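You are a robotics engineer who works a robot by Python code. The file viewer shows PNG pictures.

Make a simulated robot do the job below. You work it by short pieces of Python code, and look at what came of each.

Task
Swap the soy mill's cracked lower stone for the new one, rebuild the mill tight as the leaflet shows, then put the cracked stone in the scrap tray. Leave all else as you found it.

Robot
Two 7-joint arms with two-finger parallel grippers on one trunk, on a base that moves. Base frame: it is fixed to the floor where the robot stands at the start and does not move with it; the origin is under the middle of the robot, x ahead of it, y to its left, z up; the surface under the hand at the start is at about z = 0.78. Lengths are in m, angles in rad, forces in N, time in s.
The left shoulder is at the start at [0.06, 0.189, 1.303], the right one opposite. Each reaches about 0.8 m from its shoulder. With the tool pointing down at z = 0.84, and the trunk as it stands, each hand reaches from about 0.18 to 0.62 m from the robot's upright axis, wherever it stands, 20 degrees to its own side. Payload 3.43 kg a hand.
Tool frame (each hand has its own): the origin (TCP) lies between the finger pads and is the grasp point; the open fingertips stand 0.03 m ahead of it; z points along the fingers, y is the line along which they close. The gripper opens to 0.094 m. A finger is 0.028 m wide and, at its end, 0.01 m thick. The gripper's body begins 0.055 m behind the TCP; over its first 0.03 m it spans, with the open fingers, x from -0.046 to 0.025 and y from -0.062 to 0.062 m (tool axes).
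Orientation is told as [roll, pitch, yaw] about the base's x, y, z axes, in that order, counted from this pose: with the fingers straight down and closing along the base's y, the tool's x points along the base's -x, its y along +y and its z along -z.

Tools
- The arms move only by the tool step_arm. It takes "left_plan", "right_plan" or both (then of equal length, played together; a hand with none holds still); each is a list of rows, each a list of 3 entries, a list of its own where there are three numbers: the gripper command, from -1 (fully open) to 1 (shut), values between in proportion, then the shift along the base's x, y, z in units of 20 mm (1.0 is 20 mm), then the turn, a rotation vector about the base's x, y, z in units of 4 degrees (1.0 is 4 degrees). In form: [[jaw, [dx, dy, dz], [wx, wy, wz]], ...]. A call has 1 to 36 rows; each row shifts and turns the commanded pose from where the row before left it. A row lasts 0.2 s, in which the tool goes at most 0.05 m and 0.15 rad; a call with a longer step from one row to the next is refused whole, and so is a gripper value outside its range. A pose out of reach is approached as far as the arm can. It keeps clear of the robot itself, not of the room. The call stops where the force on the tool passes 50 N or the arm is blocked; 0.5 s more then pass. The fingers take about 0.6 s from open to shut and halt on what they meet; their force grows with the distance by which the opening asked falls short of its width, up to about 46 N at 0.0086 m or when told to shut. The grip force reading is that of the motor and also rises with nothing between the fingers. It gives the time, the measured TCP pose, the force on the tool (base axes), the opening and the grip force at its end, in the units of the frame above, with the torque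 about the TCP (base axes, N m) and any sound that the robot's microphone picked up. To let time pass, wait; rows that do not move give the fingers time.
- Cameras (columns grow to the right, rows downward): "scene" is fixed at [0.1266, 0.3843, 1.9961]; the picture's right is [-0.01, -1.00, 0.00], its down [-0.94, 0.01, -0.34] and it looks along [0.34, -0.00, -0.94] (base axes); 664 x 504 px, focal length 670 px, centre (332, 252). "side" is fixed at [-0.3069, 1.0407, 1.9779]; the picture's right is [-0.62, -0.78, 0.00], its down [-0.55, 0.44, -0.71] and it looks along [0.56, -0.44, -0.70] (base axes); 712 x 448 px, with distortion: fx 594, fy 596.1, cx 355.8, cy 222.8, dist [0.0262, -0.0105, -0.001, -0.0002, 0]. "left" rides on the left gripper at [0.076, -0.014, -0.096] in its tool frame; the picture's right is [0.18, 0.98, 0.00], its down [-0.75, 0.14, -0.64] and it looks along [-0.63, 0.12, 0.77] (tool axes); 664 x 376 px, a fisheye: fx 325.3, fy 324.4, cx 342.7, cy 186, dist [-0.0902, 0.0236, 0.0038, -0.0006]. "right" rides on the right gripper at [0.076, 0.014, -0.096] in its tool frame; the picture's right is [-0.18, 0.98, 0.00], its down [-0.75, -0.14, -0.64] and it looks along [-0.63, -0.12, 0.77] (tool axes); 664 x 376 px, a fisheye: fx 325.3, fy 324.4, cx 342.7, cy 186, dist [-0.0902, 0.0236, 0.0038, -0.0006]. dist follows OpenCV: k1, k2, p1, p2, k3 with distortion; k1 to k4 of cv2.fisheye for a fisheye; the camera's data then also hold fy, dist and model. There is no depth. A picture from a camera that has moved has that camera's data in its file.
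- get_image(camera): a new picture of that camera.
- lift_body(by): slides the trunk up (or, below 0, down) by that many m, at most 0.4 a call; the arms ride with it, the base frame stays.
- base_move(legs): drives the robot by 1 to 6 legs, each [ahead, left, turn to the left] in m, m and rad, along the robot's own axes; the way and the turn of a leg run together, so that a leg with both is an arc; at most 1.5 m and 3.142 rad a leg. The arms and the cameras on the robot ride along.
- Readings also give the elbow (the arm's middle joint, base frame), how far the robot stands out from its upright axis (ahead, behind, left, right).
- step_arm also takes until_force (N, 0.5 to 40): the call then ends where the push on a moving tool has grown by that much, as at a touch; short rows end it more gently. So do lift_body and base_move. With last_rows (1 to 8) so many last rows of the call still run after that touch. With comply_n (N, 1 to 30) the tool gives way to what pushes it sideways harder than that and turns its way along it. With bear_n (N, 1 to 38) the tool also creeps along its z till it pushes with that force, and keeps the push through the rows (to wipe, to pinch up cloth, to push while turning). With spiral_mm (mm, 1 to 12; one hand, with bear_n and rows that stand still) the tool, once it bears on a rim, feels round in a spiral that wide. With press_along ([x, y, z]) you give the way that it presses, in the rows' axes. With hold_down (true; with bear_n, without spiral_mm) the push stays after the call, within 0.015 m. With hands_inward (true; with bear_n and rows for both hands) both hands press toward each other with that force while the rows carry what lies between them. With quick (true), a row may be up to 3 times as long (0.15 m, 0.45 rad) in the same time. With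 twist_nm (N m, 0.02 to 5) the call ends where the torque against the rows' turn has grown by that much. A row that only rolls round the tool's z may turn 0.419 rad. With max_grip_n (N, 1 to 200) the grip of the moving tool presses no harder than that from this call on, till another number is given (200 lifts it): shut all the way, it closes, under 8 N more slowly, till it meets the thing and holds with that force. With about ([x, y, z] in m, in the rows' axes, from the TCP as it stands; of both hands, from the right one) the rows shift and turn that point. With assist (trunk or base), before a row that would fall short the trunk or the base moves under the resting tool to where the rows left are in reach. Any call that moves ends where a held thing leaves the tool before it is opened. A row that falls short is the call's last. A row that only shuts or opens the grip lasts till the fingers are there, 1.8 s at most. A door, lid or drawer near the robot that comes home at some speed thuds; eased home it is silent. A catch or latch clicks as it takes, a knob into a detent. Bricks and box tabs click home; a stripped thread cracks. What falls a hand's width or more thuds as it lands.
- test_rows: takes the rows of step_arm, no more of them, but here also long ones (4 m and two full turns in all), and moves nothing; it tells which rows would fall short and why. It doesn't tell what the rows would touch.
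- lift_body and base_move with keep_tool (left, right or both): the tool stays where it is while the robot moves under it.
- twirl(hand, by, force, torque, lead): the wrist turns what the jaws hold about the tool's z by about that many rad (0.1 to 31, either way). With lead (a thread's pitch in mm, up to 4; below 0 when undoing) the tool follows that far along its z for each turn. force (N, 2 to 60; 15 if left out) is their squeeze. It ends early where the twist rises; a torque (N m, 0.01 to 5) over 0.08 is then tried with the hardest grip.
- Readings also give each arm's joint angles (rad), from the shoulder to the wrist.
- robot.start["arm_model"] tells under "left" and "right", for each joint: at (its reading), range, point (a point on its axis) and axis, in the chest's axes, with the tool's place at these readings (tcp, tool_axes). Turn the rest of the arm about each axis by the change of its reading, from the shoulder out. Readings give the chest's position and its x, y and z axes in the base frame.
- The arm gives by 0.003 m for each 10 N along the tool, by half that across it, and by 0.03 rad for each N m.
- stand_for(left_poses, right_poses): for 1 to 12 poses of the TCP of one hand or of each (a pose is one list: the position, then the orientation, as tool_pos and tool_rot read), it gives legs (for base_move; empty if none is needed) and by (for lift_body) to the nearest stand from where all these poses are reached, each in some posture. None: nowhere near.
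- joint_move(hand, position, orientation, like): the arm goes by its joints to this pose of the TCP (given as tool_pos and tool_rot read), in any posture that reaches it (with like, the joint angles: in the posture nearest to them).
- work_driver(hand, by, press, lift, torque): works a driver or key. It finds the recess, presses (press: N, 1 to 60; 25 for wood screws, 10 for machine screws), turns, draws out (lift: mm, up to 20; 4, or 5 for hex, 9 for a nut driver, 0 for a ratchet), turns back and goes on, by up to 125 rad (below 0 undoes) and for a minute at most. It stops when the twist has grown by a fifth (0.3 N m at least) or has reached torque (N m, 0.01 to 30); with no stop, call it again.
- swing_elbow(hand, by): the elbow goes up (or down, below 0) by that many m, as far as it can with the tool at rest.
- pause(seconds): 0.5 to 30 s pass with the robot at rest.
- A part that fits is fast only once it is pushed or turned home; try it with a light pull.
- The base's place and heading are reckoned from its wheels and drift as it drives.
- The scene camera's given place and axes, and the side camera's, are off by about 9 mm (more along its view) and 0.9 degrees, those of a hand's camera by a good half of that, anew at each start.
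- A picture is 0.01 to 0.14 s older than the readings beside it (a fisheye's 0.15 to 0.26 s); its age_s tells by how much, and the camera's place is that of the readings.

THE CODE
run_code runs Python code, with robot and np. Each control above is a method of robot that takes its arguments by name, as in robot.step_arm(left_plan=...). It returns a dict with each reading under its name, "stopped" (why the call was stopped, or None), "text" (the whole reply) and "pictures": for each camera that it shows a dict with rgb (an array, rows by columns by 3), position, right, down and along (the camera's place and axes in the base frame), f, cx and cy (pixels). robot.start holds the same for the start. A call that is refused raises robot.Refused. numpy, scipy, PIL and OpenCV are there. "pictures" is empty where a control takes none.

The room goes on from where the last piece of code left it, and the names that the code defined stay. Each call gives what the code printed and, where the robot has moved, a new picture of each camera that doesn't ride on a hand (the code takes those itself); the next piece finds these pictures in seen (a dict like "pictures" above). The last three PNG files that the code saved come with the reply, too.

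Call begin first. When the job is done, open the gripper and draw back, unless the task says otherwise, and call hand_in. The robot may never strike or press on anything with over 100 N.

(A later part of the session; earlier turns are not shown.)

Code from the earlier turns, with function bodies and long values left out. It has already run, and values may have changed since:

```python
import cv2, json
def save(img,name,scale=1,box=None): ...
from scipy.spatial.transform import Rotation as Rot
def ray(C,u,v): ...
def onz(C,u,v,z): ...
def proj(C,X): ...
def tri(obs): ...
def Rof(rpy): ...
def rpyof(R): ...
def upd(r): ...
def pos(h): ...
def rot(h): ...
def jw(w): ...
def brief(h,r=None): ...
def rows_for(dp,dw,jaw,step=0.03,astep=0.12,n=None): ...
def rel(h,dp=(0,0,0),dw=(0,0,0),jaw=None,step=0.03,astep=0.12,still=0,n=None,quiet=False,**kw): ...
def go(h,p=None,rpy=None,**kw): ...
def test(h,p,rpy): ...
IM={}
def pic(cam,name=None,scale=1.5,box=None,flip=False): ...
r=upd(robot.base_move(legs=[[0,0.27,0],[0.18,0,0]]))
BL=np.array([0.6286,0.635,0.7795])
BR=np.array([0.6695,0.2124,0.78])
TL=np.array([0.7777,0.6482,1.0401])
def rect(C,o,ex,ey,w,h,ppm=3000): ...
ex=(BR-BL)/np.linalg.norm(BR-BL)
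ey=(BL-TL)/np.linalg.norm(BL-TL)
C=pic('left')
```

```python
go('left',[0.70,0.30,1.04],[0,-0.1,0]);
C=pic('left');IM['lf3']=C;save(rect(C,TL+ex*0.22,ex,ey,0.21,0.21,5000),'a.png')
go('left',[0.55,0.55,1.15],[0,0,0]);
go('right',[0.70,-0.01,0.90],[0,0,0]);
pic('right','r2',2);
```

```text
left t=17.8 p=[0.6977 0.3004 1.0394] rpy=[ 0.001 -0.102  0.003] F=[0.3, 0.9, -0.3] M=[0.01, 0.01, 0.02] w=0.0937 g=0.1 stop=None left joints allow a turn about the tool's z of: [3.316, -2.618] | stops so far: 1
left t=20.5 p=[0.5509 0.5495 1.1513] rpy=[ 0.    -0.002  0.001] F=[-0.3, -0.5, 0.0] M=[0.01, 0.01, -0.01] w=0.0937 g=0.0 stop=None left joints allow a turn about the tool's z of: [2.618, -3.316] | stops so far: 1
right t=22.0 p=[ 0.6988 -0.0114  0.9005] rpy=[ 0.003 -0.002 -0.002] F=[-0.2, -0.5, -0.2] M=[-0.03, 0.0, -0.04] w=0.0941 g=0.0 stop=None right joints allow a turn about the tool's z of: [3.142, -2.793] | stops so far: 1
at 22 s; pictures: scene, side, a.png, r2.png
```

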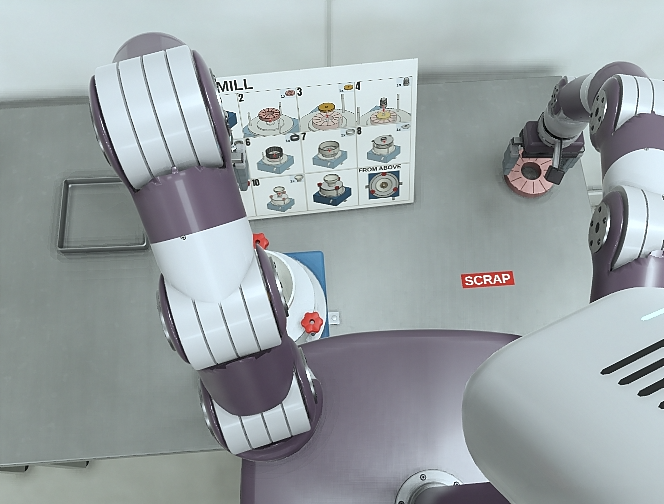

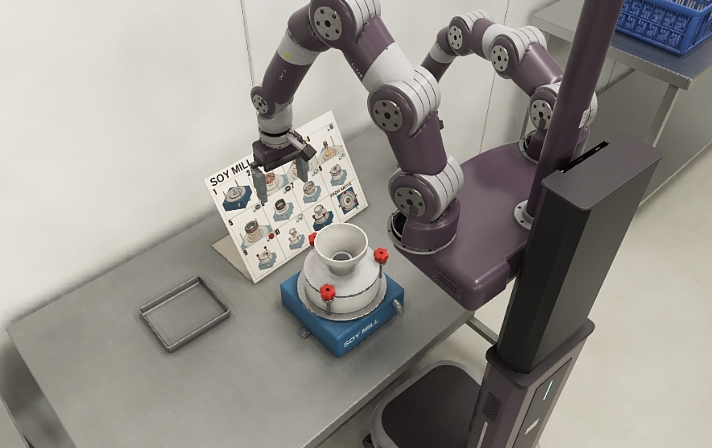

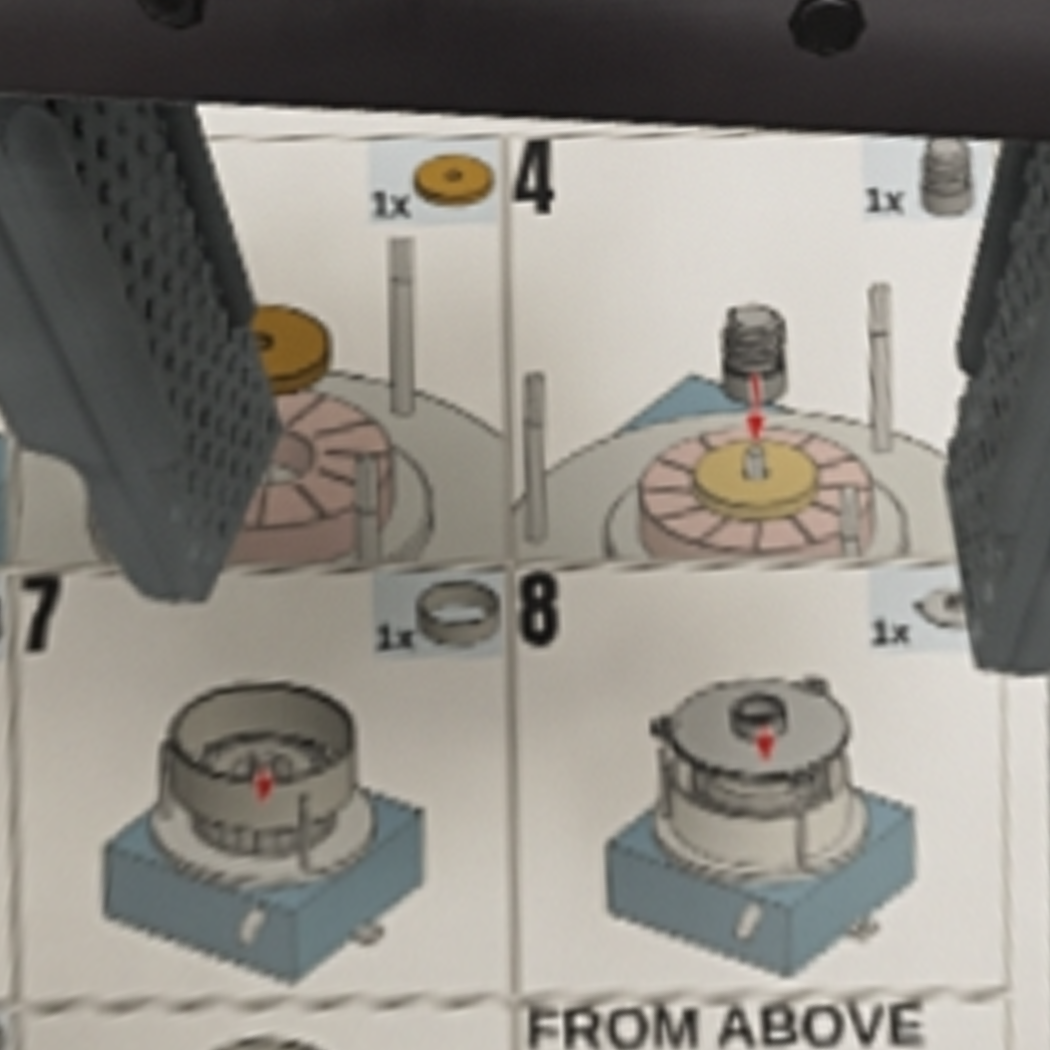

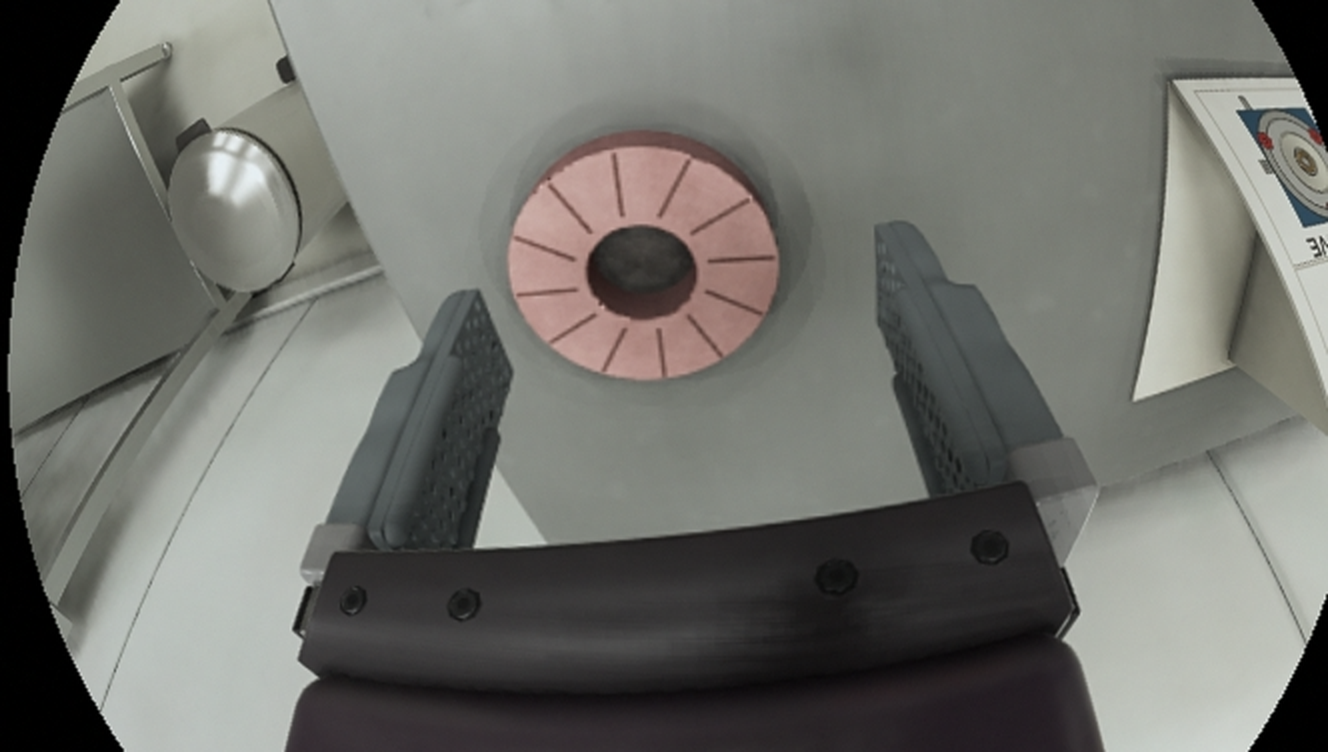

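```python
def top(C,c,z,half=0.07,ppm=5000,grid=0.01):
    # picture up = +x, picture right = -y
    o=np.array([c[0]+half,c[1]+half,z])
    im=rect(C,o,np.array([0,-1.,0]),np.array([-1.,0,0]),2*half,2*half,ppm).copy()
    if grid:
        for k in np.arange(np.ceil((c[0]-half)/grid),np.floor((c[0]+half)/grid)+1):
            v=int(round((o[0]-k*grid)*ppm));cv2.line(im,(0,v),(10,v),(255,255,0),1);cv2.putText(im,f'{k*grid:.2f}',(12,v+4),0,0.35,(255,255,0),1)
        for k in np.arange(np.ceil((c[1]-half)/grid),np.floor((c[1]+half)/grid)+1):
            u=int(round((o[1]-k*grid)*ppm));cv2.line(im,(u,0),(u,10),(255,255,0),1);cv2.putText(im,f'{k*grid:.2f}',(u-12,22),0,0.35,(255,255,0),1)
    return im
views=[IM['r1'],IM['r2']]
for p,rp in [([0.73,-0.015,0.88],[0,0,0.9]),([0.73,-0.015,0.88],[0,0,1.8]),([0.73,-0.015,0.90],[0,0,-0.9]),([0.73,-0.015,0.88],[0,0,-1.8]),([0.70,-0.05,0.87],[0,0,0])]:
    go('right',p,rp,still=2,quiet=True); brief('right'); views.append(pic('right'))
RV=views
ims=[top(C,[0.735,-0.018],0.80,0.07,2500) for C in views]
save(np.vstack([np.hstack(ims[:4]),np.hstack(ims[3:7])]),'a.png')
```

```text
right t=24.7 p=[ 0.731  -0.0127  0.8796] rpy=[-0.003  0.     0.898] F=[0.0, -0.4, 0.6] M=[0.02, 0.01, -0.04] w=0.0941 g=0.1 stop=None right joints allow a turn about the tool's z of: [4.014, -1.92] | stops so far: 1
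right t=26.8 p=[ 0.7299 -0.0149  0.8793] rpy=[0.008 0.    1.806] F=[0.1, 0.3, -0.3] M=[-0.02, 0.03, 0.03] w=0.0941 g=0.0 stop=None right joints allow a turn about the tool's z of: [4.887, -1.047] | stops so far: 1
right t=31.9 p=[ 0.7292 -0.0149  0.9005] rpy=[-0.006  0.001 -0.906] F=[-0.2, 0.3, -1.2] M=[0.01, -0.03, 0.01] w=0.0941 g=0.0 stop=None right joints allow a turn about the tool's z of: [2.269, -3.665] | stops so far: 1
right t=34.0 p=[ 0.7298 -0.0154  0.8789] rpy=[-0.002 -0.001 -1.796] F=[0.4, -0.4, 1.0] M=[0.0, -0.01, 0.0] w=0.0941 g=0.0 stop=None right joints allow a turn about the tool's z of: [1.396, -4.538] | stops so far: 1
right t=37.6 p=[ 0.7002 -0.0509  0.8703] rpy=[ 0.004 -0.002  0.001] F=[1.0, -0.2, -1.1] M=[0.0, 0.02, 0.03] w=0.0941 g=0.0 stop=None right joints allow a turn about the tool's z of: [3.142, -2.618] | stops so far: 1
at 38 s; pictures: scene, side, a.png
```

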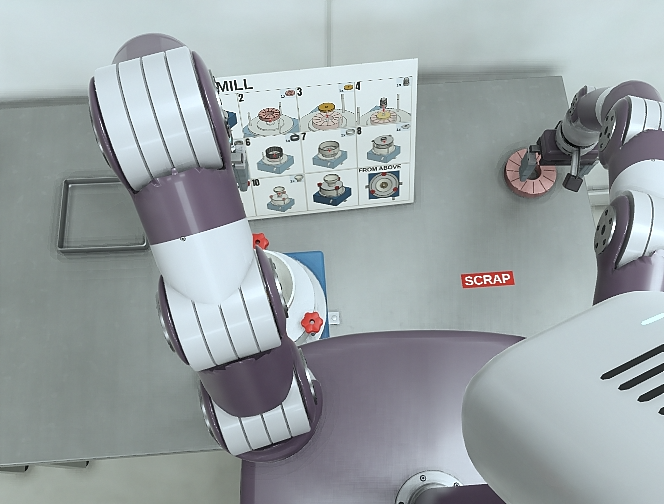

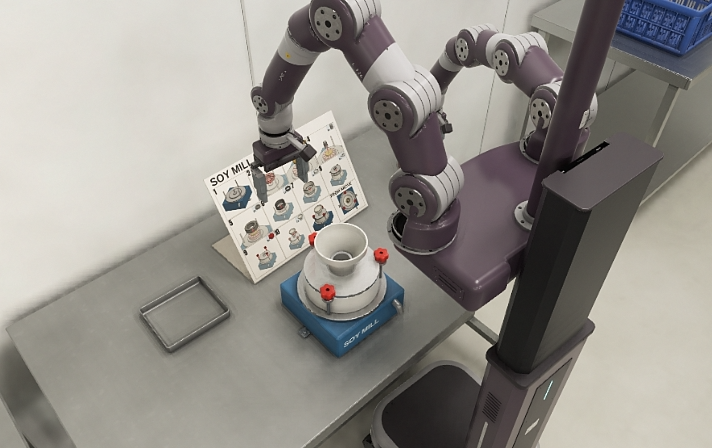

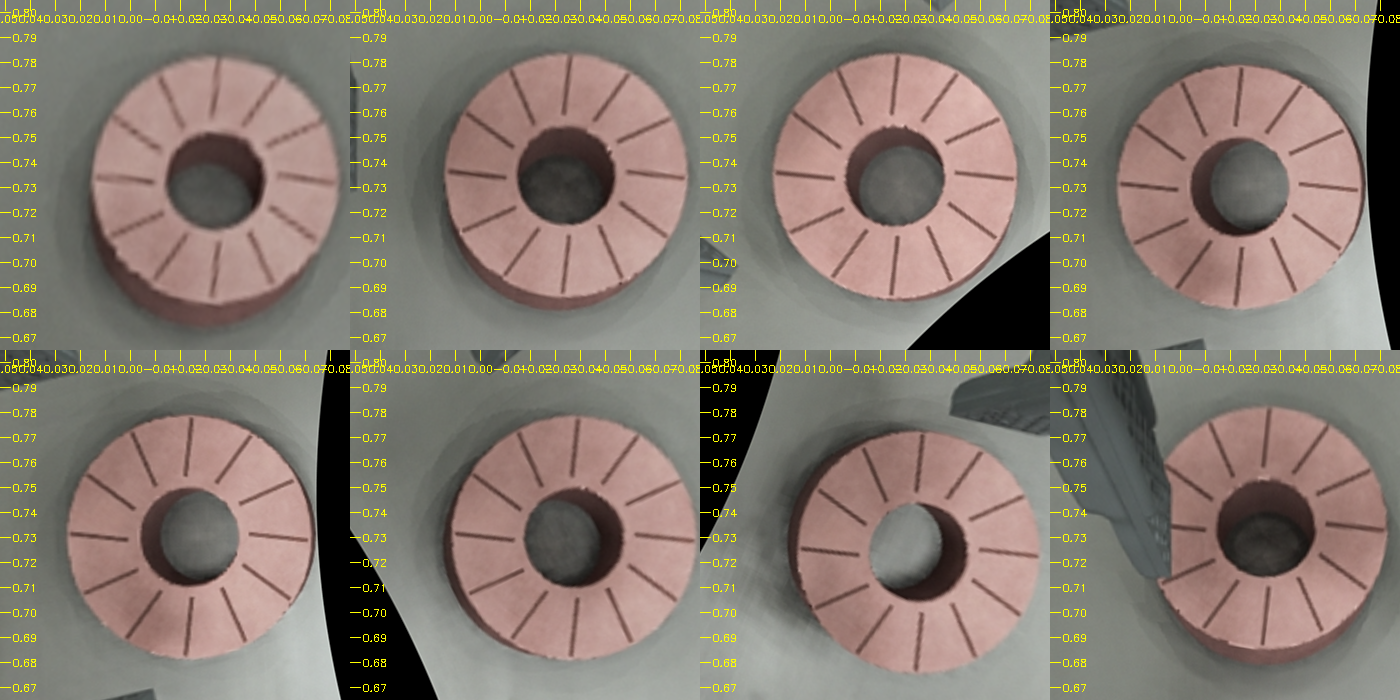

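```python
from scipy.optimize import least_squares
from scipy import ndimage as ndi
HE={'left':np.zeros(6),'right':np.zeros(6)}
def corr(C,he=None):
    if 'hand' not in C: return C
    he=HE[C['hand']] if he is None else he
    raw=C.get('raw',C); o=dict(raw); o['raw']=raw
    Rt=raw['tR']; dR=Rt@Rot.from_rotvec(he[3:6]).as_matrix()@Rt.T
    o['position']=raw['position']+Rt@he[:3]
    for k in('right','down','along'): o[k]=dR@raw[k]
    return o
def align_pts(views,c,z,half,ppm,ref,cen_guess,mask_fn,pts):
    # homography alignment of the rectified views; returns pixel obs per view
    out=[]
    g=lambda im: (lambda a:a-ndi.gaussian_filter(a,10))(im.astype(np.float32)@np.array([.5,.3,.2],np.float32))
    T=g(top(views[ref],c,z,half,ppm,0))
    for i,C in enumerate(views):
        I=g(top(C,c,z,half,ppm,0))
        W=np.eye(3,dtype=np.float32);W[:2,2]=np.array(cen_guess[ref])-np.array(cen_guess[i])
        m=mask_fn(i,T.shape)
        cc,W=cv2.findTransformECC(I,T,W,cv2.MOTION_HOMOGRAPHY,(3,200,1e-6),m,5)
        Wi=np.linalg.inv(W);q=np.c_[pts,np.ones(len(pts))]@Wi.T;q=q[:,:2]/q[:,2:]
        X=np.c_[c[0]+half-q[:,1]/ppm,c[1]+half-q[:,0]/ppm,np.full(len(q),z)]
        out.append(proj(C,X));print(i,round(cc,3))
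    return out
cg=[(215,180),(216,176),(195,176),(190,187),(224,188),(219,201),(215,177)]
def mk(i,sh):
    yy,xx=np.mgrid[:sh[0],:sh[1]];rr=np.hypot(xx-216,yy-176)
    m=(rr>56)&(rr<116)
    if i==6: m&=xx>140
    return m.astype(np.uint8)
ang=np.arange(8)*np.pi/4
pts=np.c_[216+90*np.cos(ang),176+90*np.sin(ang)]
obsR=align_pts(RV,[0.735,-0.018],0.80,0.07,2500,1,cg,mk,pts)
def fitHE(views,obs,X0):
    def res(x):
        X=x[6:].reshape(-1,3)
        return np.concatenate([(proj(corr(C,x[:6]),X)-o).ravel() for C,o in zip(views,obs)]+[x[:3]/0.005*0.5,x[3:6]/0.009*0.5])
    s=least_squares(res,np.r_[np.zeros(6),X0.ravel()],x_scale=0.001)
    return s
X0=np.array([onz(RV[1],*o,0.8) for o in obsR[1]])
s=fitHE(RV,obsR,X0);print(s.x[:6],np.sqrt(np.mean(s.fun**2)));X=s.x[6:].reshape(-1,3);print(X,X.mean(0))
print(s.fun[:-6].reshape(len(RV),-1,2).mean(1))
HE['right']=s.x[:6]
zs=X[:,2].mean()
ims=[top(corr(C),X.mean(0),zs,0.07,2500) for C in RV]
save(np.vstack([np.hstack(ims[:4]),np.hstack(ims[3:7])]),'a.png')
save(top(corr(RV[1]),X.mean(0),zs,0.06,8000),'b.png')
```

```text
0 0.941
1 1.0
2 0.983
Traceback (most recent call last):
  File "code9", line 35, in <module>
    obsR=align_pts(RV,[0.735,-0.018],0.80,0.07,2500,1,cg,mk,pts)
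  File "code9", line 22, in align_pts
    cc,W=cv2.findTransformECC(I,T,W,cv2.MOTION_HOMOGRAPHY,(3,200,1e-6),m,5)
         ~~~~~~~~~~~~~~~~~~~~^^^^^^^^^^^^^^^^^^^^^^^^^^^^^^^^^^^^^^^^^^^^^^
cv2.error: OpenCV(4.12.0) /io/opencv/modules/video/src/ecc.cpp:589: error: (-7:Iterations do not converge) The algorithm stopped before its convergence. The correlation is going to be minimized. Images may be uncorrelated or non-overlapped in function 'findTransformECC'
at 38 s; pictures: none, as the robot has not moved
```

```python
def align_pts(views,c,z,half,ppm,ref,cen_guess,mask_fn,pts):
    out=[]
    def g(im):
        a=np.log(im.astype(np.float32)@np.array([.5,.3,.2],np.float32)+5)
        return (a-ndi.gaussian_filter(a,5)).astype(np.float32)
    T=g(top(views[ref],c,z,half,ppm,0))
    for i,C in enumerate(views):
        I=g(top(C,c,z,half,ppm,0))
        W=np.eye(3,dtype=np.float32)[:2].copy();W[:2,2]=np.array(cen_guess[ref])-np.array(cen_guess[i])
        m=mask_fn(i,T.shape)
        cc,W=cv2.findTransformECC(I,T,W,cv2.MOTION_TRANSLATION,(3,100,1e-6),m,7)
        cc,W=cv2.findTransformECC(I,T,W,cv2.MOTION_AFFINE,(3,100,1e-6),m,5)
        W=np.vstack([W,[0,0,1]])
        Wi=np.linalg.inv(W);q=np.c_[pts,np.ones(len(pts))]@Wi.T;q=q[:,:2]/q[:,2:]
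        X=np.c_[c[0]+half-q[:,1]/ppm,c[1]+half-q[:,0]/ppm,np.full(len(q),z)]
        out.append(proj(C,X));print(i,round(cc,3),W[:2].ravel())
    return out
obsR=align_pts(RV,[0.735,-0.018],0.80,0.07,2500,1,cg,mk,pts)
def fitHE(views,obs,X0):
    def res(x):
        X=x[6:].reshape(-1,3)
        return np.concatenate([(proj(corr(C,x[:6]),X)-o).ravel() for C,o in zip(views,obs)]+[x[:3]/0.005*0.5,x[3:6]/0.009*0.5])
    s=least_squares(res,np.r_[np.zeros(6),X0.ravel()],x_scale=0.001)
    return s
X0=np.array([onz(RV[1],*o,0.8) for o in obsR[1]])
s=fitHE(RV,obsR,X0);print(s.x[:6],np.sqrt(np.mean(s.fun**2)));X=s.x[6:].reshape(-1,3);print(X,X.mean(0))
print(s.fun[:-6].reshape(len(RV),-1,2).mean(1))
HE['right']=s.x[:6]
zs=X[:,2].mean()
ims=[top(corr(C),X.mean(0),zs,0.07,2500) for C in RV]
save(np.vstack([np.hstack(ims[:4]),np.hstack(ims[3:7])]),'a.png')
save(top(corr(RV[1]),X.mean(0),zs,0.06,8000),'b.png')
```

```text
0 0.9 [ 0.9856 -0.0045  4.7863  0.0021  0.9884 -2.732 ]
1 1.0 [ 1. -0. -0.  0.  1. -0.]
2 0.98 [ 0.9931 -0.0039 23.8431  0.0004  0.9927  0.2802]
3 0.978 [  0.9913  -0.0067  30.6307   0.       0.9945 -11.1393]
4 0.985 [  0.9902  -0.0018  -5.6445  -0.0032   0.9953 -10.9904]
5 0.978 [  0.9965  -0.0014  -1.7116  -0.0039   0.9974 -26.2008]
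6 0.984 [ 1.0003 -0.0019  0.8877  0.0018  1.0036 -3.2781]
[ 0.0093  0.0015  0.0091 -0.0076 -0.0013 -0.0071] 0.6594825254339178
[[ 0.7283 -0.0676  0.7858]
 [ 0.7019 -0.0569  0.7859]
 [ 0.6909 -0.0307  0.786 ]
 [ 0.7016 -0.0043  0.7861]
 [ 0.7278  0.0068  0.7861]
 [ 0.7541 -0.0039  0.786 ]
 [ 0.7651 -0.0301  0.7859]
 [ 0.7544 -0.0565  0.7858]] [ 0.728  -0.0304  0.786 ]
[[-0.4486  0.3146]
 [ 1.1128 -0.867 ]
 [-1.4586 -0.5166]
 [ 0.3684  0.8159]
 [ 0.3164 -0.1618]
 [ 0.1152  0.3621]
 [-0.0116  0.0613]]
at 38 s; pictures: a.png, b.png
```

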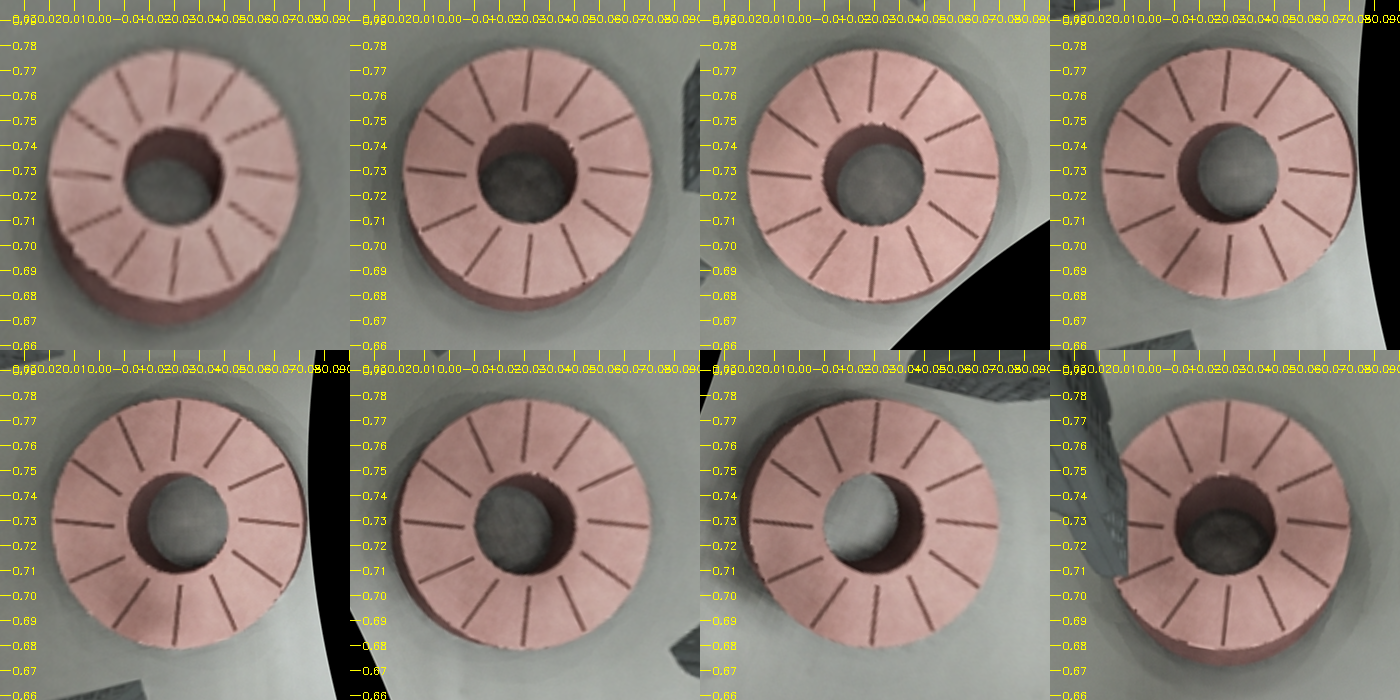

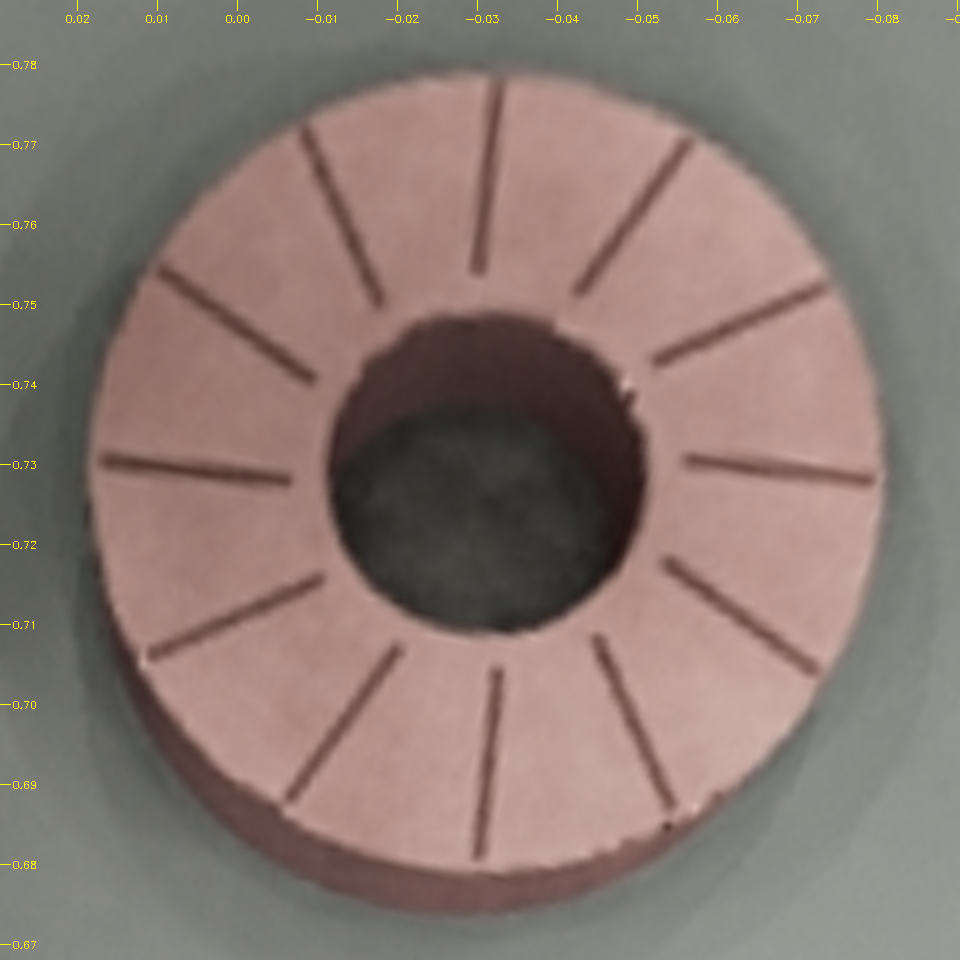

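```python
for p,rp in [([0.72,-0.03,0.89],[0,-0.35,0]),([0.70,-0.03,0.89],[0,0.2,0]),([0.70,-0.05,0.89],[0.35,0,0]),([0.70,0.0,0.89],[-0.35,0,0])]:
    go('right',p,rp,still=2,quiet=True); brief('right'); RV.append(pic('right'))
go('right',[0.70,-0.03,0.89],[0,0,0],quiet=True)
ims=[top(corr(C),[0.728,-0.0304],0.786,0.07,2500) for C in RV[7:]]
save(np.hstack(ims),'a.png')
C=RV[1];Rt=C['tR'];tp=C['tp']
ims=[]
for sy in(-1,1):
    im=rect(C,tp+Rt@np.array([-0.035,sy*0.047,-0.05]),Rt[:,0],Rt[:,2],0.07,0.1,7000).copy()
    for k in range(11): cv2.line(im,(0,k*70),(12,k*70),(255,255,0),1)
    for k in range(7): cv2.line(im,(35+k*70,0),(35+k*70,12),(255,255,0),1)
    ims.append(np.clip(im*1.6,0,255))
save(np.hstack(ims),'b.png')
```

```text
right t=38.9 p=[ 0.72   -0.029   0.8905] rpy=[-0.001 -0.345  0.003] F=[0.2, -0.1, 0.8] M=[0.02, 0.02, -0.02] w=0.0941 g=0.1 stop=None right joints allow a turn about the tool's z of: [5.236, -2.618] | stops so far: 1
right t=40.4 p=[ 0.6995 -0.0282  0.8891] rpy=[-0.002  0.197 -0.007] F=[-0.2, 0.4, -0.3] M=[-0.01, 0.01, -0.02] w=0.0941 g=0.0 stop=None right joints allow a turn about the tool's z of: [3.142, -2.793] | stops so far: 1
right t=42.0 p=[ 0.7005 -0.0518  0.8911] rpy=[ 0.343 -0.002 -0.001] F=[0.5, 0.3, 0.9] M=[-0.03, 0.03, 0.02] w=0.0941 g=0.0 stop=None right joints allow a turn about the tool's z of: [3.665, -2.269] | stops so far: 1
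right t=43.8 p=[ 0.6993 -0.0001  0.8884] rpy=[-0.347  0.002  0.003] F=[0.0, -0.4, -0.4] M=[-0.02, 0.03, 0.01] w=0.0941 g=0.0 stop=None right joints allow a turn about the tool's z of: [2.443, -3.491] | stops so far: 1
at 45 s; pictures: scene, side, a.png, b.png
```

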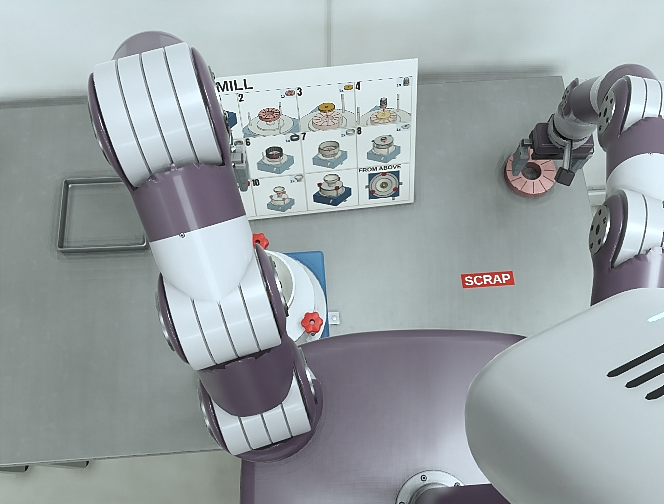

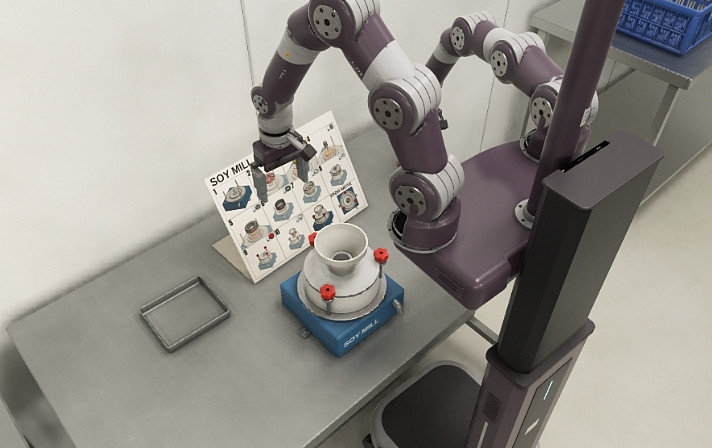

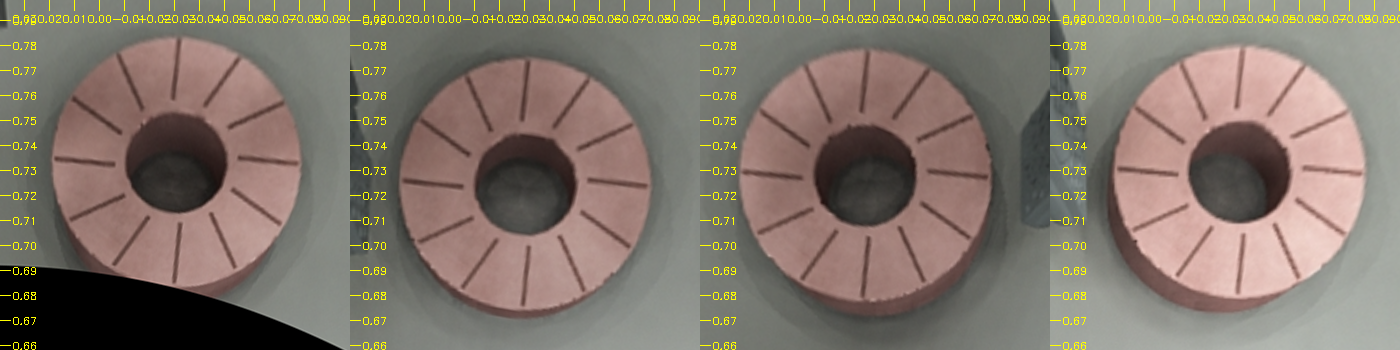

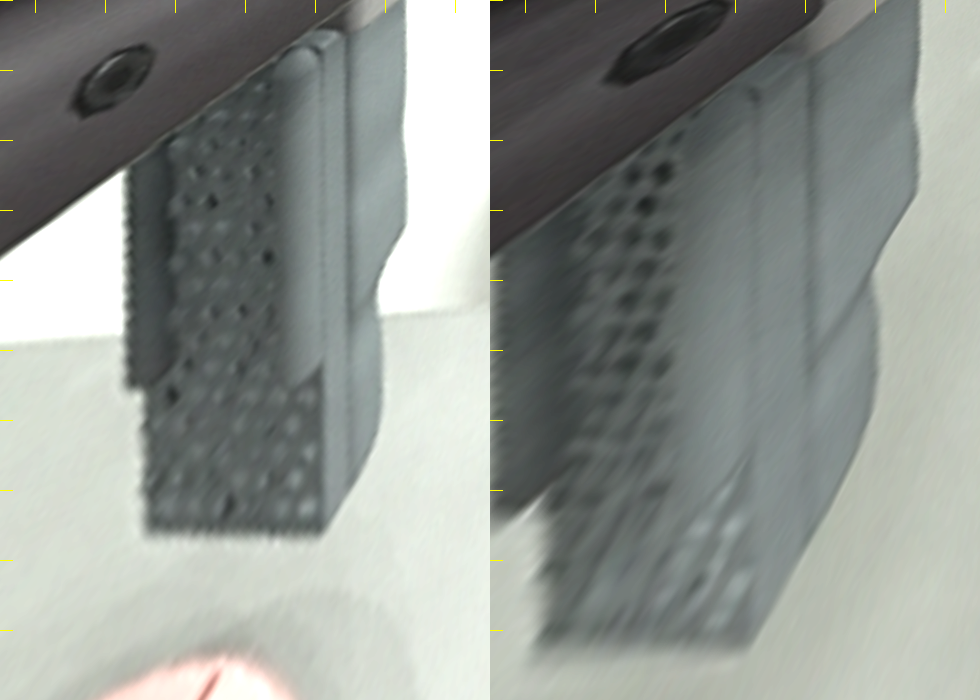

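```python
HE0=HE['right'].copy()
cv_=[corr(C,HE0) for C in RV]
cg2=[(174,175)]+[(177,173)]*6+[(177,163),(175,183),(166,175),(190,171)]
def mk2(i,sh):
    yy,xx=np.mgrid[:sh[0],:sh[1]];rr=np.hypot(xx-177,yy-173)
    m=(rr>57)&(rr<118)
    if i==6: m&=xx>105
    if i==7: m&=yy<265
    return m.astype(np.uint8)
pts=np.c_[177+90*np.cos(ang),173+90*np.sin(ang)]
obsR=align_pts(cv_,[0.728,-0.0304],0.786,0.07,2500,1,cg2,mk2,pts)
X0=np.array([onz(RV[1],*o,0.8) for o in obsR[1]])
s=fitHE(RV,obsR,X0);print(s.x[:6],np.sqrt(np.mean(s.fun**2)));X=s.x[6:].reshape(-1,3);print(X,X.mean(0))
print(s.fun[:-6].reshape(len(RV),-1,2).mean(1))
HE['right']=s.x[:6]
zs=X[:,2].mean();NS=X.mean(0)
save(top(corr(RV[1]),X.mean(0),zs,0.06,8000),'b.png')
C=corr(RV[1]);Rt=C['tR'];tp=C['tp']
ims=[]
for sy in(-1,1):
    im=rect(C,tp+Rt@np.array([-0.035,sy*0.047,-0.05]),Rt[:,0],Rt[:,2],0.07,0.1,7000).copy()
    for k in range(11): cv2.line(im,(0,k*70),(12,k*70),(255,0,0),1)
    for k in range(7): cv2.line(im,(35+k*70,0),(35+k*70,12),(255,0,0),1)
    ims.append(np.clip(im*1.6,0,255))
save(np.hstack(ims),'a.png')
```

```text
0 0.896 [ 0.99   -0.0041  6.3839  0.0005  0.9923 -1.0163]
1 1.0 [ 1. -0. -0.  0.  1. -0.]
Traceback (most recent call last):
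  File "code12", line 12, in <module>
    obsR=align_pts(cv_,[0.728,-0.0304],0.786,0.07,2500,1,cg2,mk2,pts)
  File "code10", line 12, in align_pts
    cc,W=cv2.findTransformECC(I,T,W,cv2.MOTION_TRANSLATION,(3,100,1e-6),m,7)
         ~~~~~~~~~~~~~~~~~~~~^^^^^^^^^^^^^^^^^^^^^^^^^^^^^^^^^^^^^^^^^^^^^^^
cv2.error: OpenCV(4.12.0) /io/opencv/modules/video/src/ecc.cpp:589: error: (-7:Iterations do not converge) The algorithm stopped before its convergence. The correlation is going to be minimized. Images may be uncorrelated or non-overlapped in function 'findTransformECC'
at 45 s; pictures: none, as the robot has not moved
```

```python
def hp(im,s=5):
    a=np.log(im.astype(np.float32)@np.array([.5,.3,.2],np.float32)+5)
    return (a-ndi.gaussian_filter(a,s)).astype(np.float32)
def align2(views,c,z,half,ppm,ref,mask_fn,pts,srch=25):
    out=[]
    T=hp(top(views[ref],c,z,half,ppm,0))
    for i,C in enumerate(views):
        I=hp(top(C,c,z,half,ppm,0));m=mask_fn(i,T.shape)
        Ip=np.pad(np.clip(I,-.3,.3),srch)
        sc=cv2.matchTemplate(Ip,(np.clip(T,-.3,.3)*m).astype(np.float32),cv2.TM_CCORR)
        v,u=np.unravel_index(sc.argmax(),sc.shape)
        W=np.eye(3,dtype=np.float32)[:2].copy();W[:2,2]=[srch-u,srch-v]
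        try: cc,W=cv2.findTransformECC(I,T,W,cv2.MOTION_AFFINE,(3,100,1e-6),m,5)
        except Exception as e: cc=-1
        W=np.vstack([W,[0,0,1]])
        Wi=np.linalg.inv(W);q=np.c_[pts,np.ones(len(pts))]@Wi.T;q=q[:,:2]/q[:,2:]
        X=np.c_[c[0]+half-q[:,1]/ppm,c[1]+half-q[:,0]/ppm,np.full(len(q),z)]
        out.append(proj(C,X));print(i,round(cc,3),W[:2].ravel())
    return out
obsR=align2(cv_,[0.728,-0.0304],0.786,0.07,2500,1,mk2,pts)
X0=np.array([onz(RV[1],*o,0.8) for o in obsR[1]])
s=fitHE(RV,obsR,X0);print(s.x[:6],np.sqrt(np.mean(s.fun**2)));X=s.x[6:].reshape(-1,3);print(X,X.mean(0))
print(s.fun[:-6].reshape(len(RV),-1,2).mean(1))
HE['right']=s.x[:6]
zs=X[:,2].mean();NS=X.mean(0)
save(top(corr(RV[1]),X.mean(0),zs,0.06,8000),'b.png')
C=corr(RV[1]);Rt=C['tR'];tp=C['tp']
ims=[]
for sy in(-1,1):
    im=rect(C,tp+Rt@np.array([-0.035,sy*0.047,-0.05]),Rt[:,0],Rt[:,2],0.07,0.1,7000).copy()
    for k in range(11): cv2.line(im,(0,k*70),(12,k*70),(255,0,0),1)
    for k in range(7): cv2.line(im,(35+k*70,0),(35+k*70,12),(255,0,0),1)
    ims.append(np.clip(im*1.6,0,255))
save(np.hstack(ims),'a.png')
```

```text
0 0.896 [ 0.99   -0.0041  6.3847  0.0005  0.9923 -1.0153]
1 1.0 [ 1. -0. -0.  0.  1. -0.]
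2 0.98 [ 0.9898 -0.0032  6.9394  0.003   0.9949 -1.682 ]
3 0.979 [ 0.991  -0.0043  3.3558  0.0049  0.9962 -0.7784]
4 0.986 [ 0.9924  0.0008  3.1015  0.0007  0.9968 -1.2833]
5 0.98 [ 0.9941  0.0016  3.9557  0.0004  1.0003 -1.337 ]
6 0.984 [ 0.9951 -0.0024  3.6694  0.0013  0.9998 -1.7204]
7 0.985 [ 0.997  -0.0046  2.4965  0.0038  1.0023 10.0853]
8 0.984 [  0.9894  -0.0041   4.9818   0.0031   0.9934 -10.4673]
9 0.984 [ 0.984  -0.0044 16.1243  0.0028  0.9894 -0.7925]
10 0.986 [ 0.9869 -0.0038 -9.1959  0.0033  0.9892  2.362 ]
[ 0.0097  0.0017 -0.0064 -0.0087 -0.0002 -0.006 ] 0.7084607823300699
[[ 0.7283 -0.0669  0.7996]
 [ 0.7025 -0.0562  0.7997]
 [ 0.6918 -0.0304  0.7999]
 [ 0.7025 -0.0046  0.8   ]
 [ 0.7282  0.0061  0.7999]
 [ 0.7539 -0.0045  0.7999]
 [ 0.7646 -0.0303  0.7998]
 [ 0.7541 -0.0562  0.7997]] [ 0.7282 -0.0304  0.7998]
[[-0.5746  0.1722]
 [ 0.9799 -1.0734]
 [-1.6926 -0.6342]
 [ 0.4113  0.6462]
 [-0.0612 -0.1127]
 [-0.1325  0.3029]
 [-0.5377 -0.4285]
 [ 0.2933  0.4127]
 [-0.1047  1.1667]
 [ 0.8508  0.4225]
 [ 0.5643 -0.8705]]
at 45 s; pictures: b.png, a.png
```

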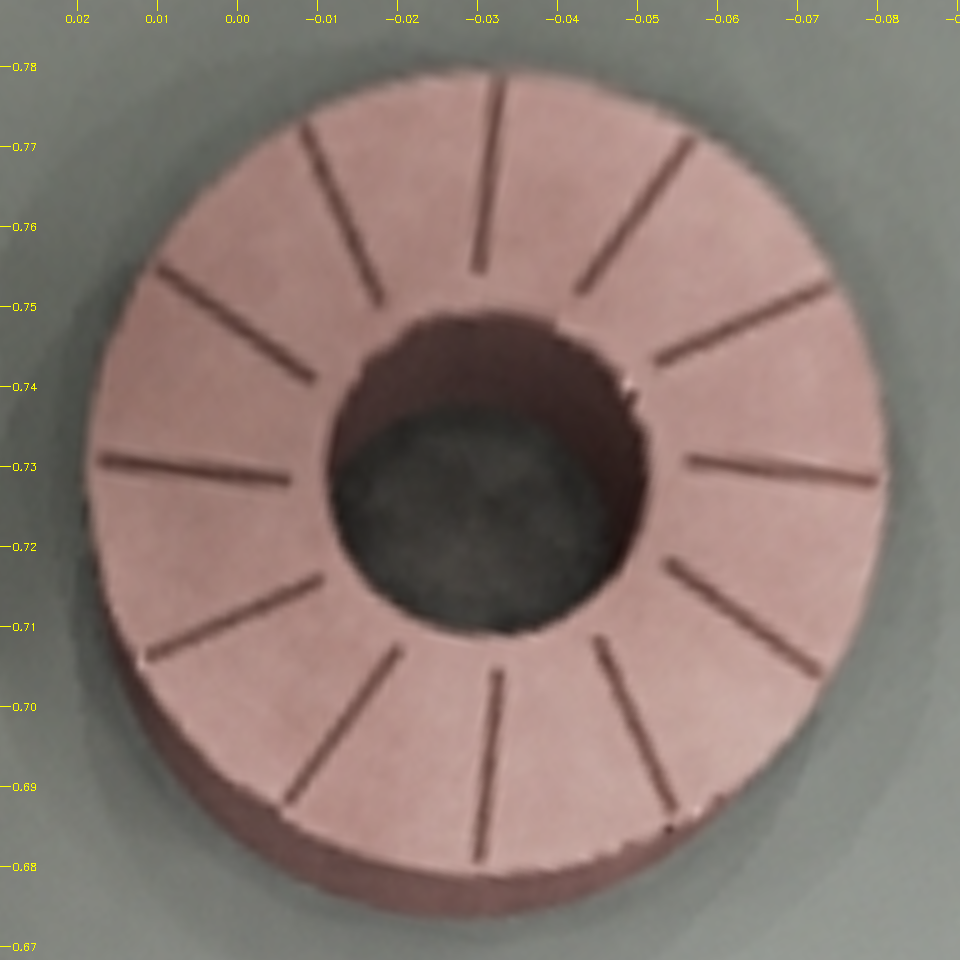

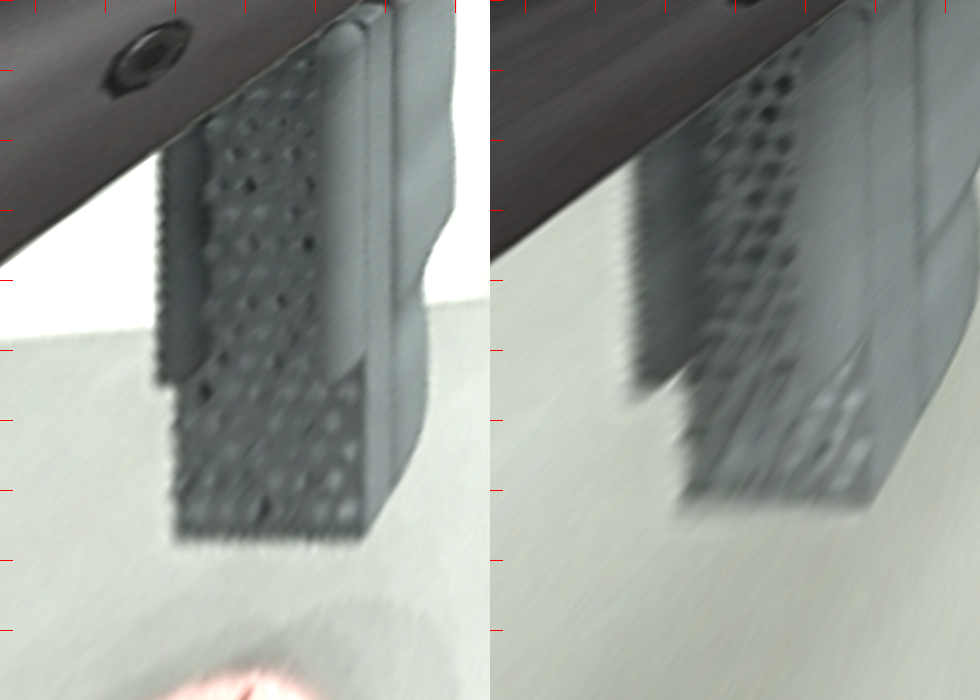

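```python
def goto(h,p,rpy,tol=0.0006,atol=0.004,n=3,**kw):
    q=kw.pop('quiet',False)
    r=go(h,p,rpy,quiet=True,**kw)
    for _ in range(n):
        if r['stopped']: break
        e=np.array(p)-pos(h);a=Rot.from_matrix(Rof(rpy)@rot(h).T).as_rotvec()
        if np.linalg.norm(e)<tol and np.linalg.norm(a)<atol: break
        if np.linalg.norm(e)>0.01: print('far off',e);break
        r=go(h,p,rpy,quiet=True,still=1)
    if not q: brief(h)
    return r
g=np.array([0.7292,-0.0313+0.031,0.814])
goto('right',g+[0,0,0.035],[0,0,0],jaw=jw(0.052))
pic('right','r3',2);
```

```text
right t=47.4 p=[ 0.7289 -0.0006  0.8493] rpy=[-0.005 -0.001  0.001] F=[-0.4, -0.3, -0.2] M=[0.06, 0.01, 0.02] w=0.0515 g=0.1 stop=None right joints allow a turn about the tool's z of: [3.142, -2.793] | stops so far: 1
at 47 s; pictures: scene, side, r3.png
```

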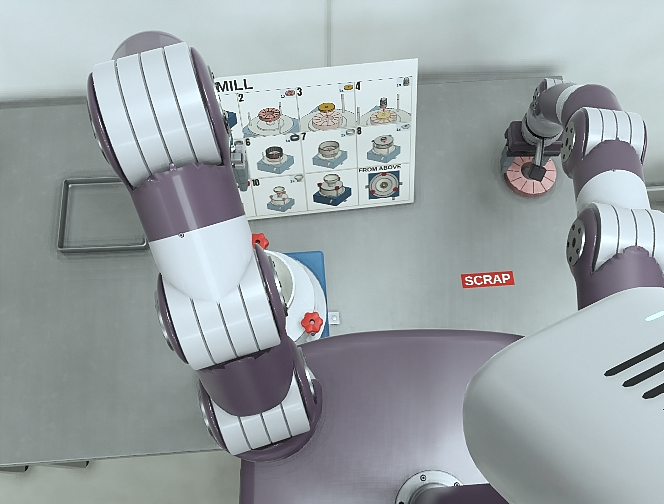

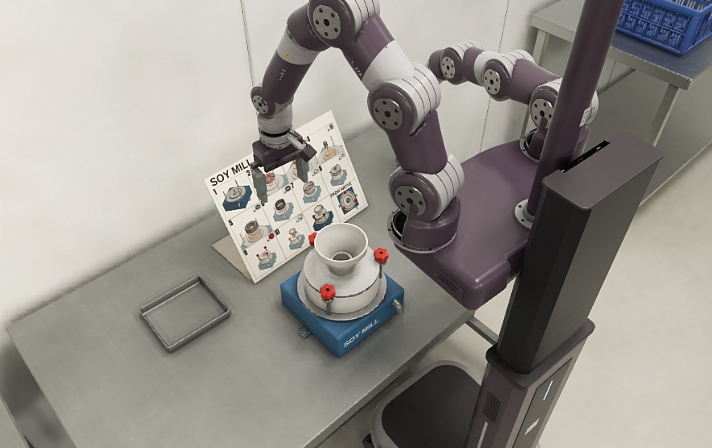

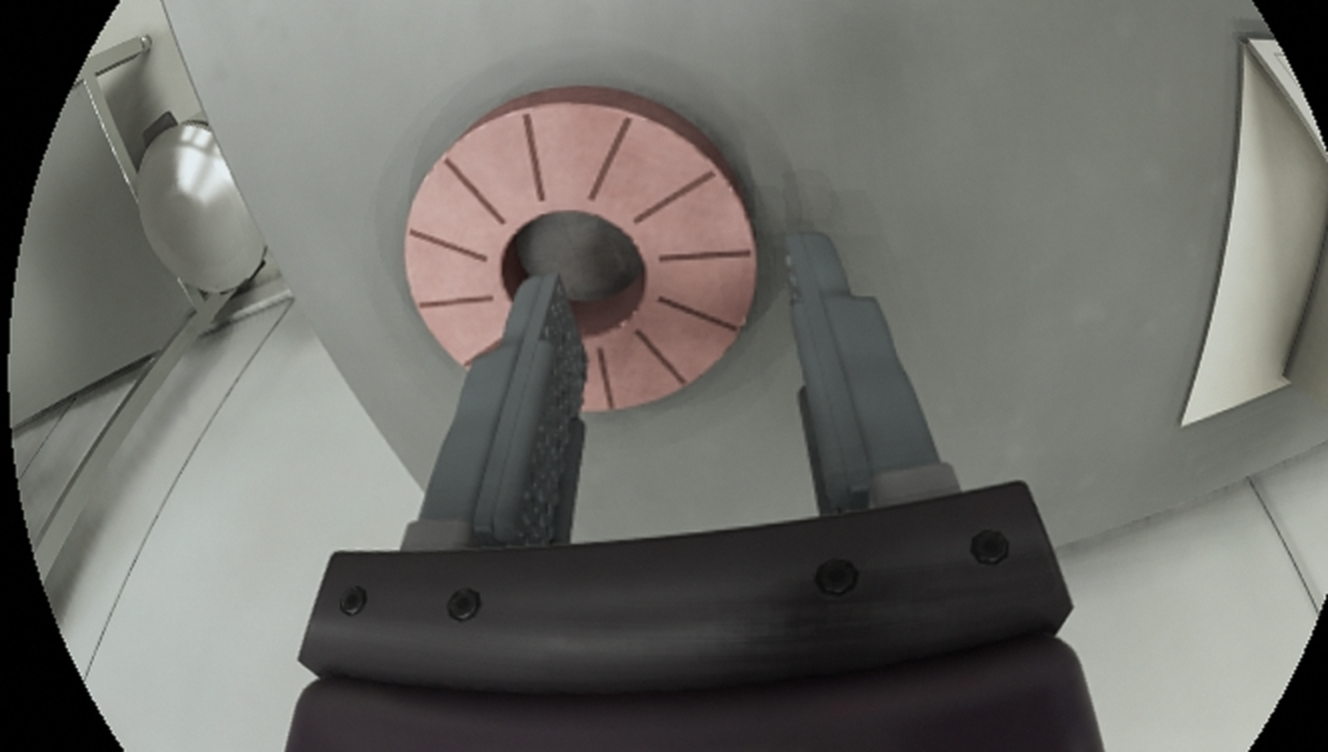

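```python
rel('right',[0,0,-0.045],step=0.004,until_force=5)
rel('right',[0,0,0.003],still=1)
rel('right',jaw=1,still=3,max_grip_n=45)
pic('right','r3',2);
rel('right',[0,0,0.05],step=0.01,still=3)
pic('right','r4',2);
```

```text
right t=50.4 p=[ 0.7292 -0.0001  0.8103] rpy=[-0.003  0.001  0.001] F=[0.7, 0.0, -0.3] M=[0.0, 0.01, 0.0] w=0.0515 g=0.2 stop=stopped in row 12 (right hand): the force on the tool changed by as much as was asked; the commanded pose now lies on the row's line, as far along as the tool got right joints allow a turn about the tool's z of: [3.142, -2.793] | stops so far: 1 | stopped in row 12 (right hand): the force on the tool changed by as much as was asked; the commanded pose now lies on the row's line, as far along as the tool got
right t=50.8 p=[ 0.7281 -0.0011  0.8134] rpy=[-0.005 -0.001  0.001] F=[-0.1, -0.9, 0.2] M=[0.06, 0.03, 0.0] w=0.0515 g=0.1 stop=None right joints allow a turn about the tool's z of: [3.142, -2.793] | stops so far: 1
right t=52.2 p=[ 0.7285 -0.0012  0.8134] rpy=[ 0.004  0.002 -0.002] F=[-0.2, 0.8, 1.3] M=[0.14, 0.11, 0.05] w=0.0343 g=45.7 stop=None right joints allow a turn about the tool's z of: [3.142, -2.793] | stops so far: 1
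right t=53.9 p=[ 0.7271 -0.0014  0.863 ] rpy=[ 0.008  0.    -0.003] F=[-0.6, -0.4, -3.1] M=[0.13, 0.01, 0.02] w=0.0343 g=45.8 stop=None right joints allow a turn about the tool's z of: [3.142, -2.793] | stops so far: 1
at 54 s; pictures: scene, side, r3.png, r4.png
```

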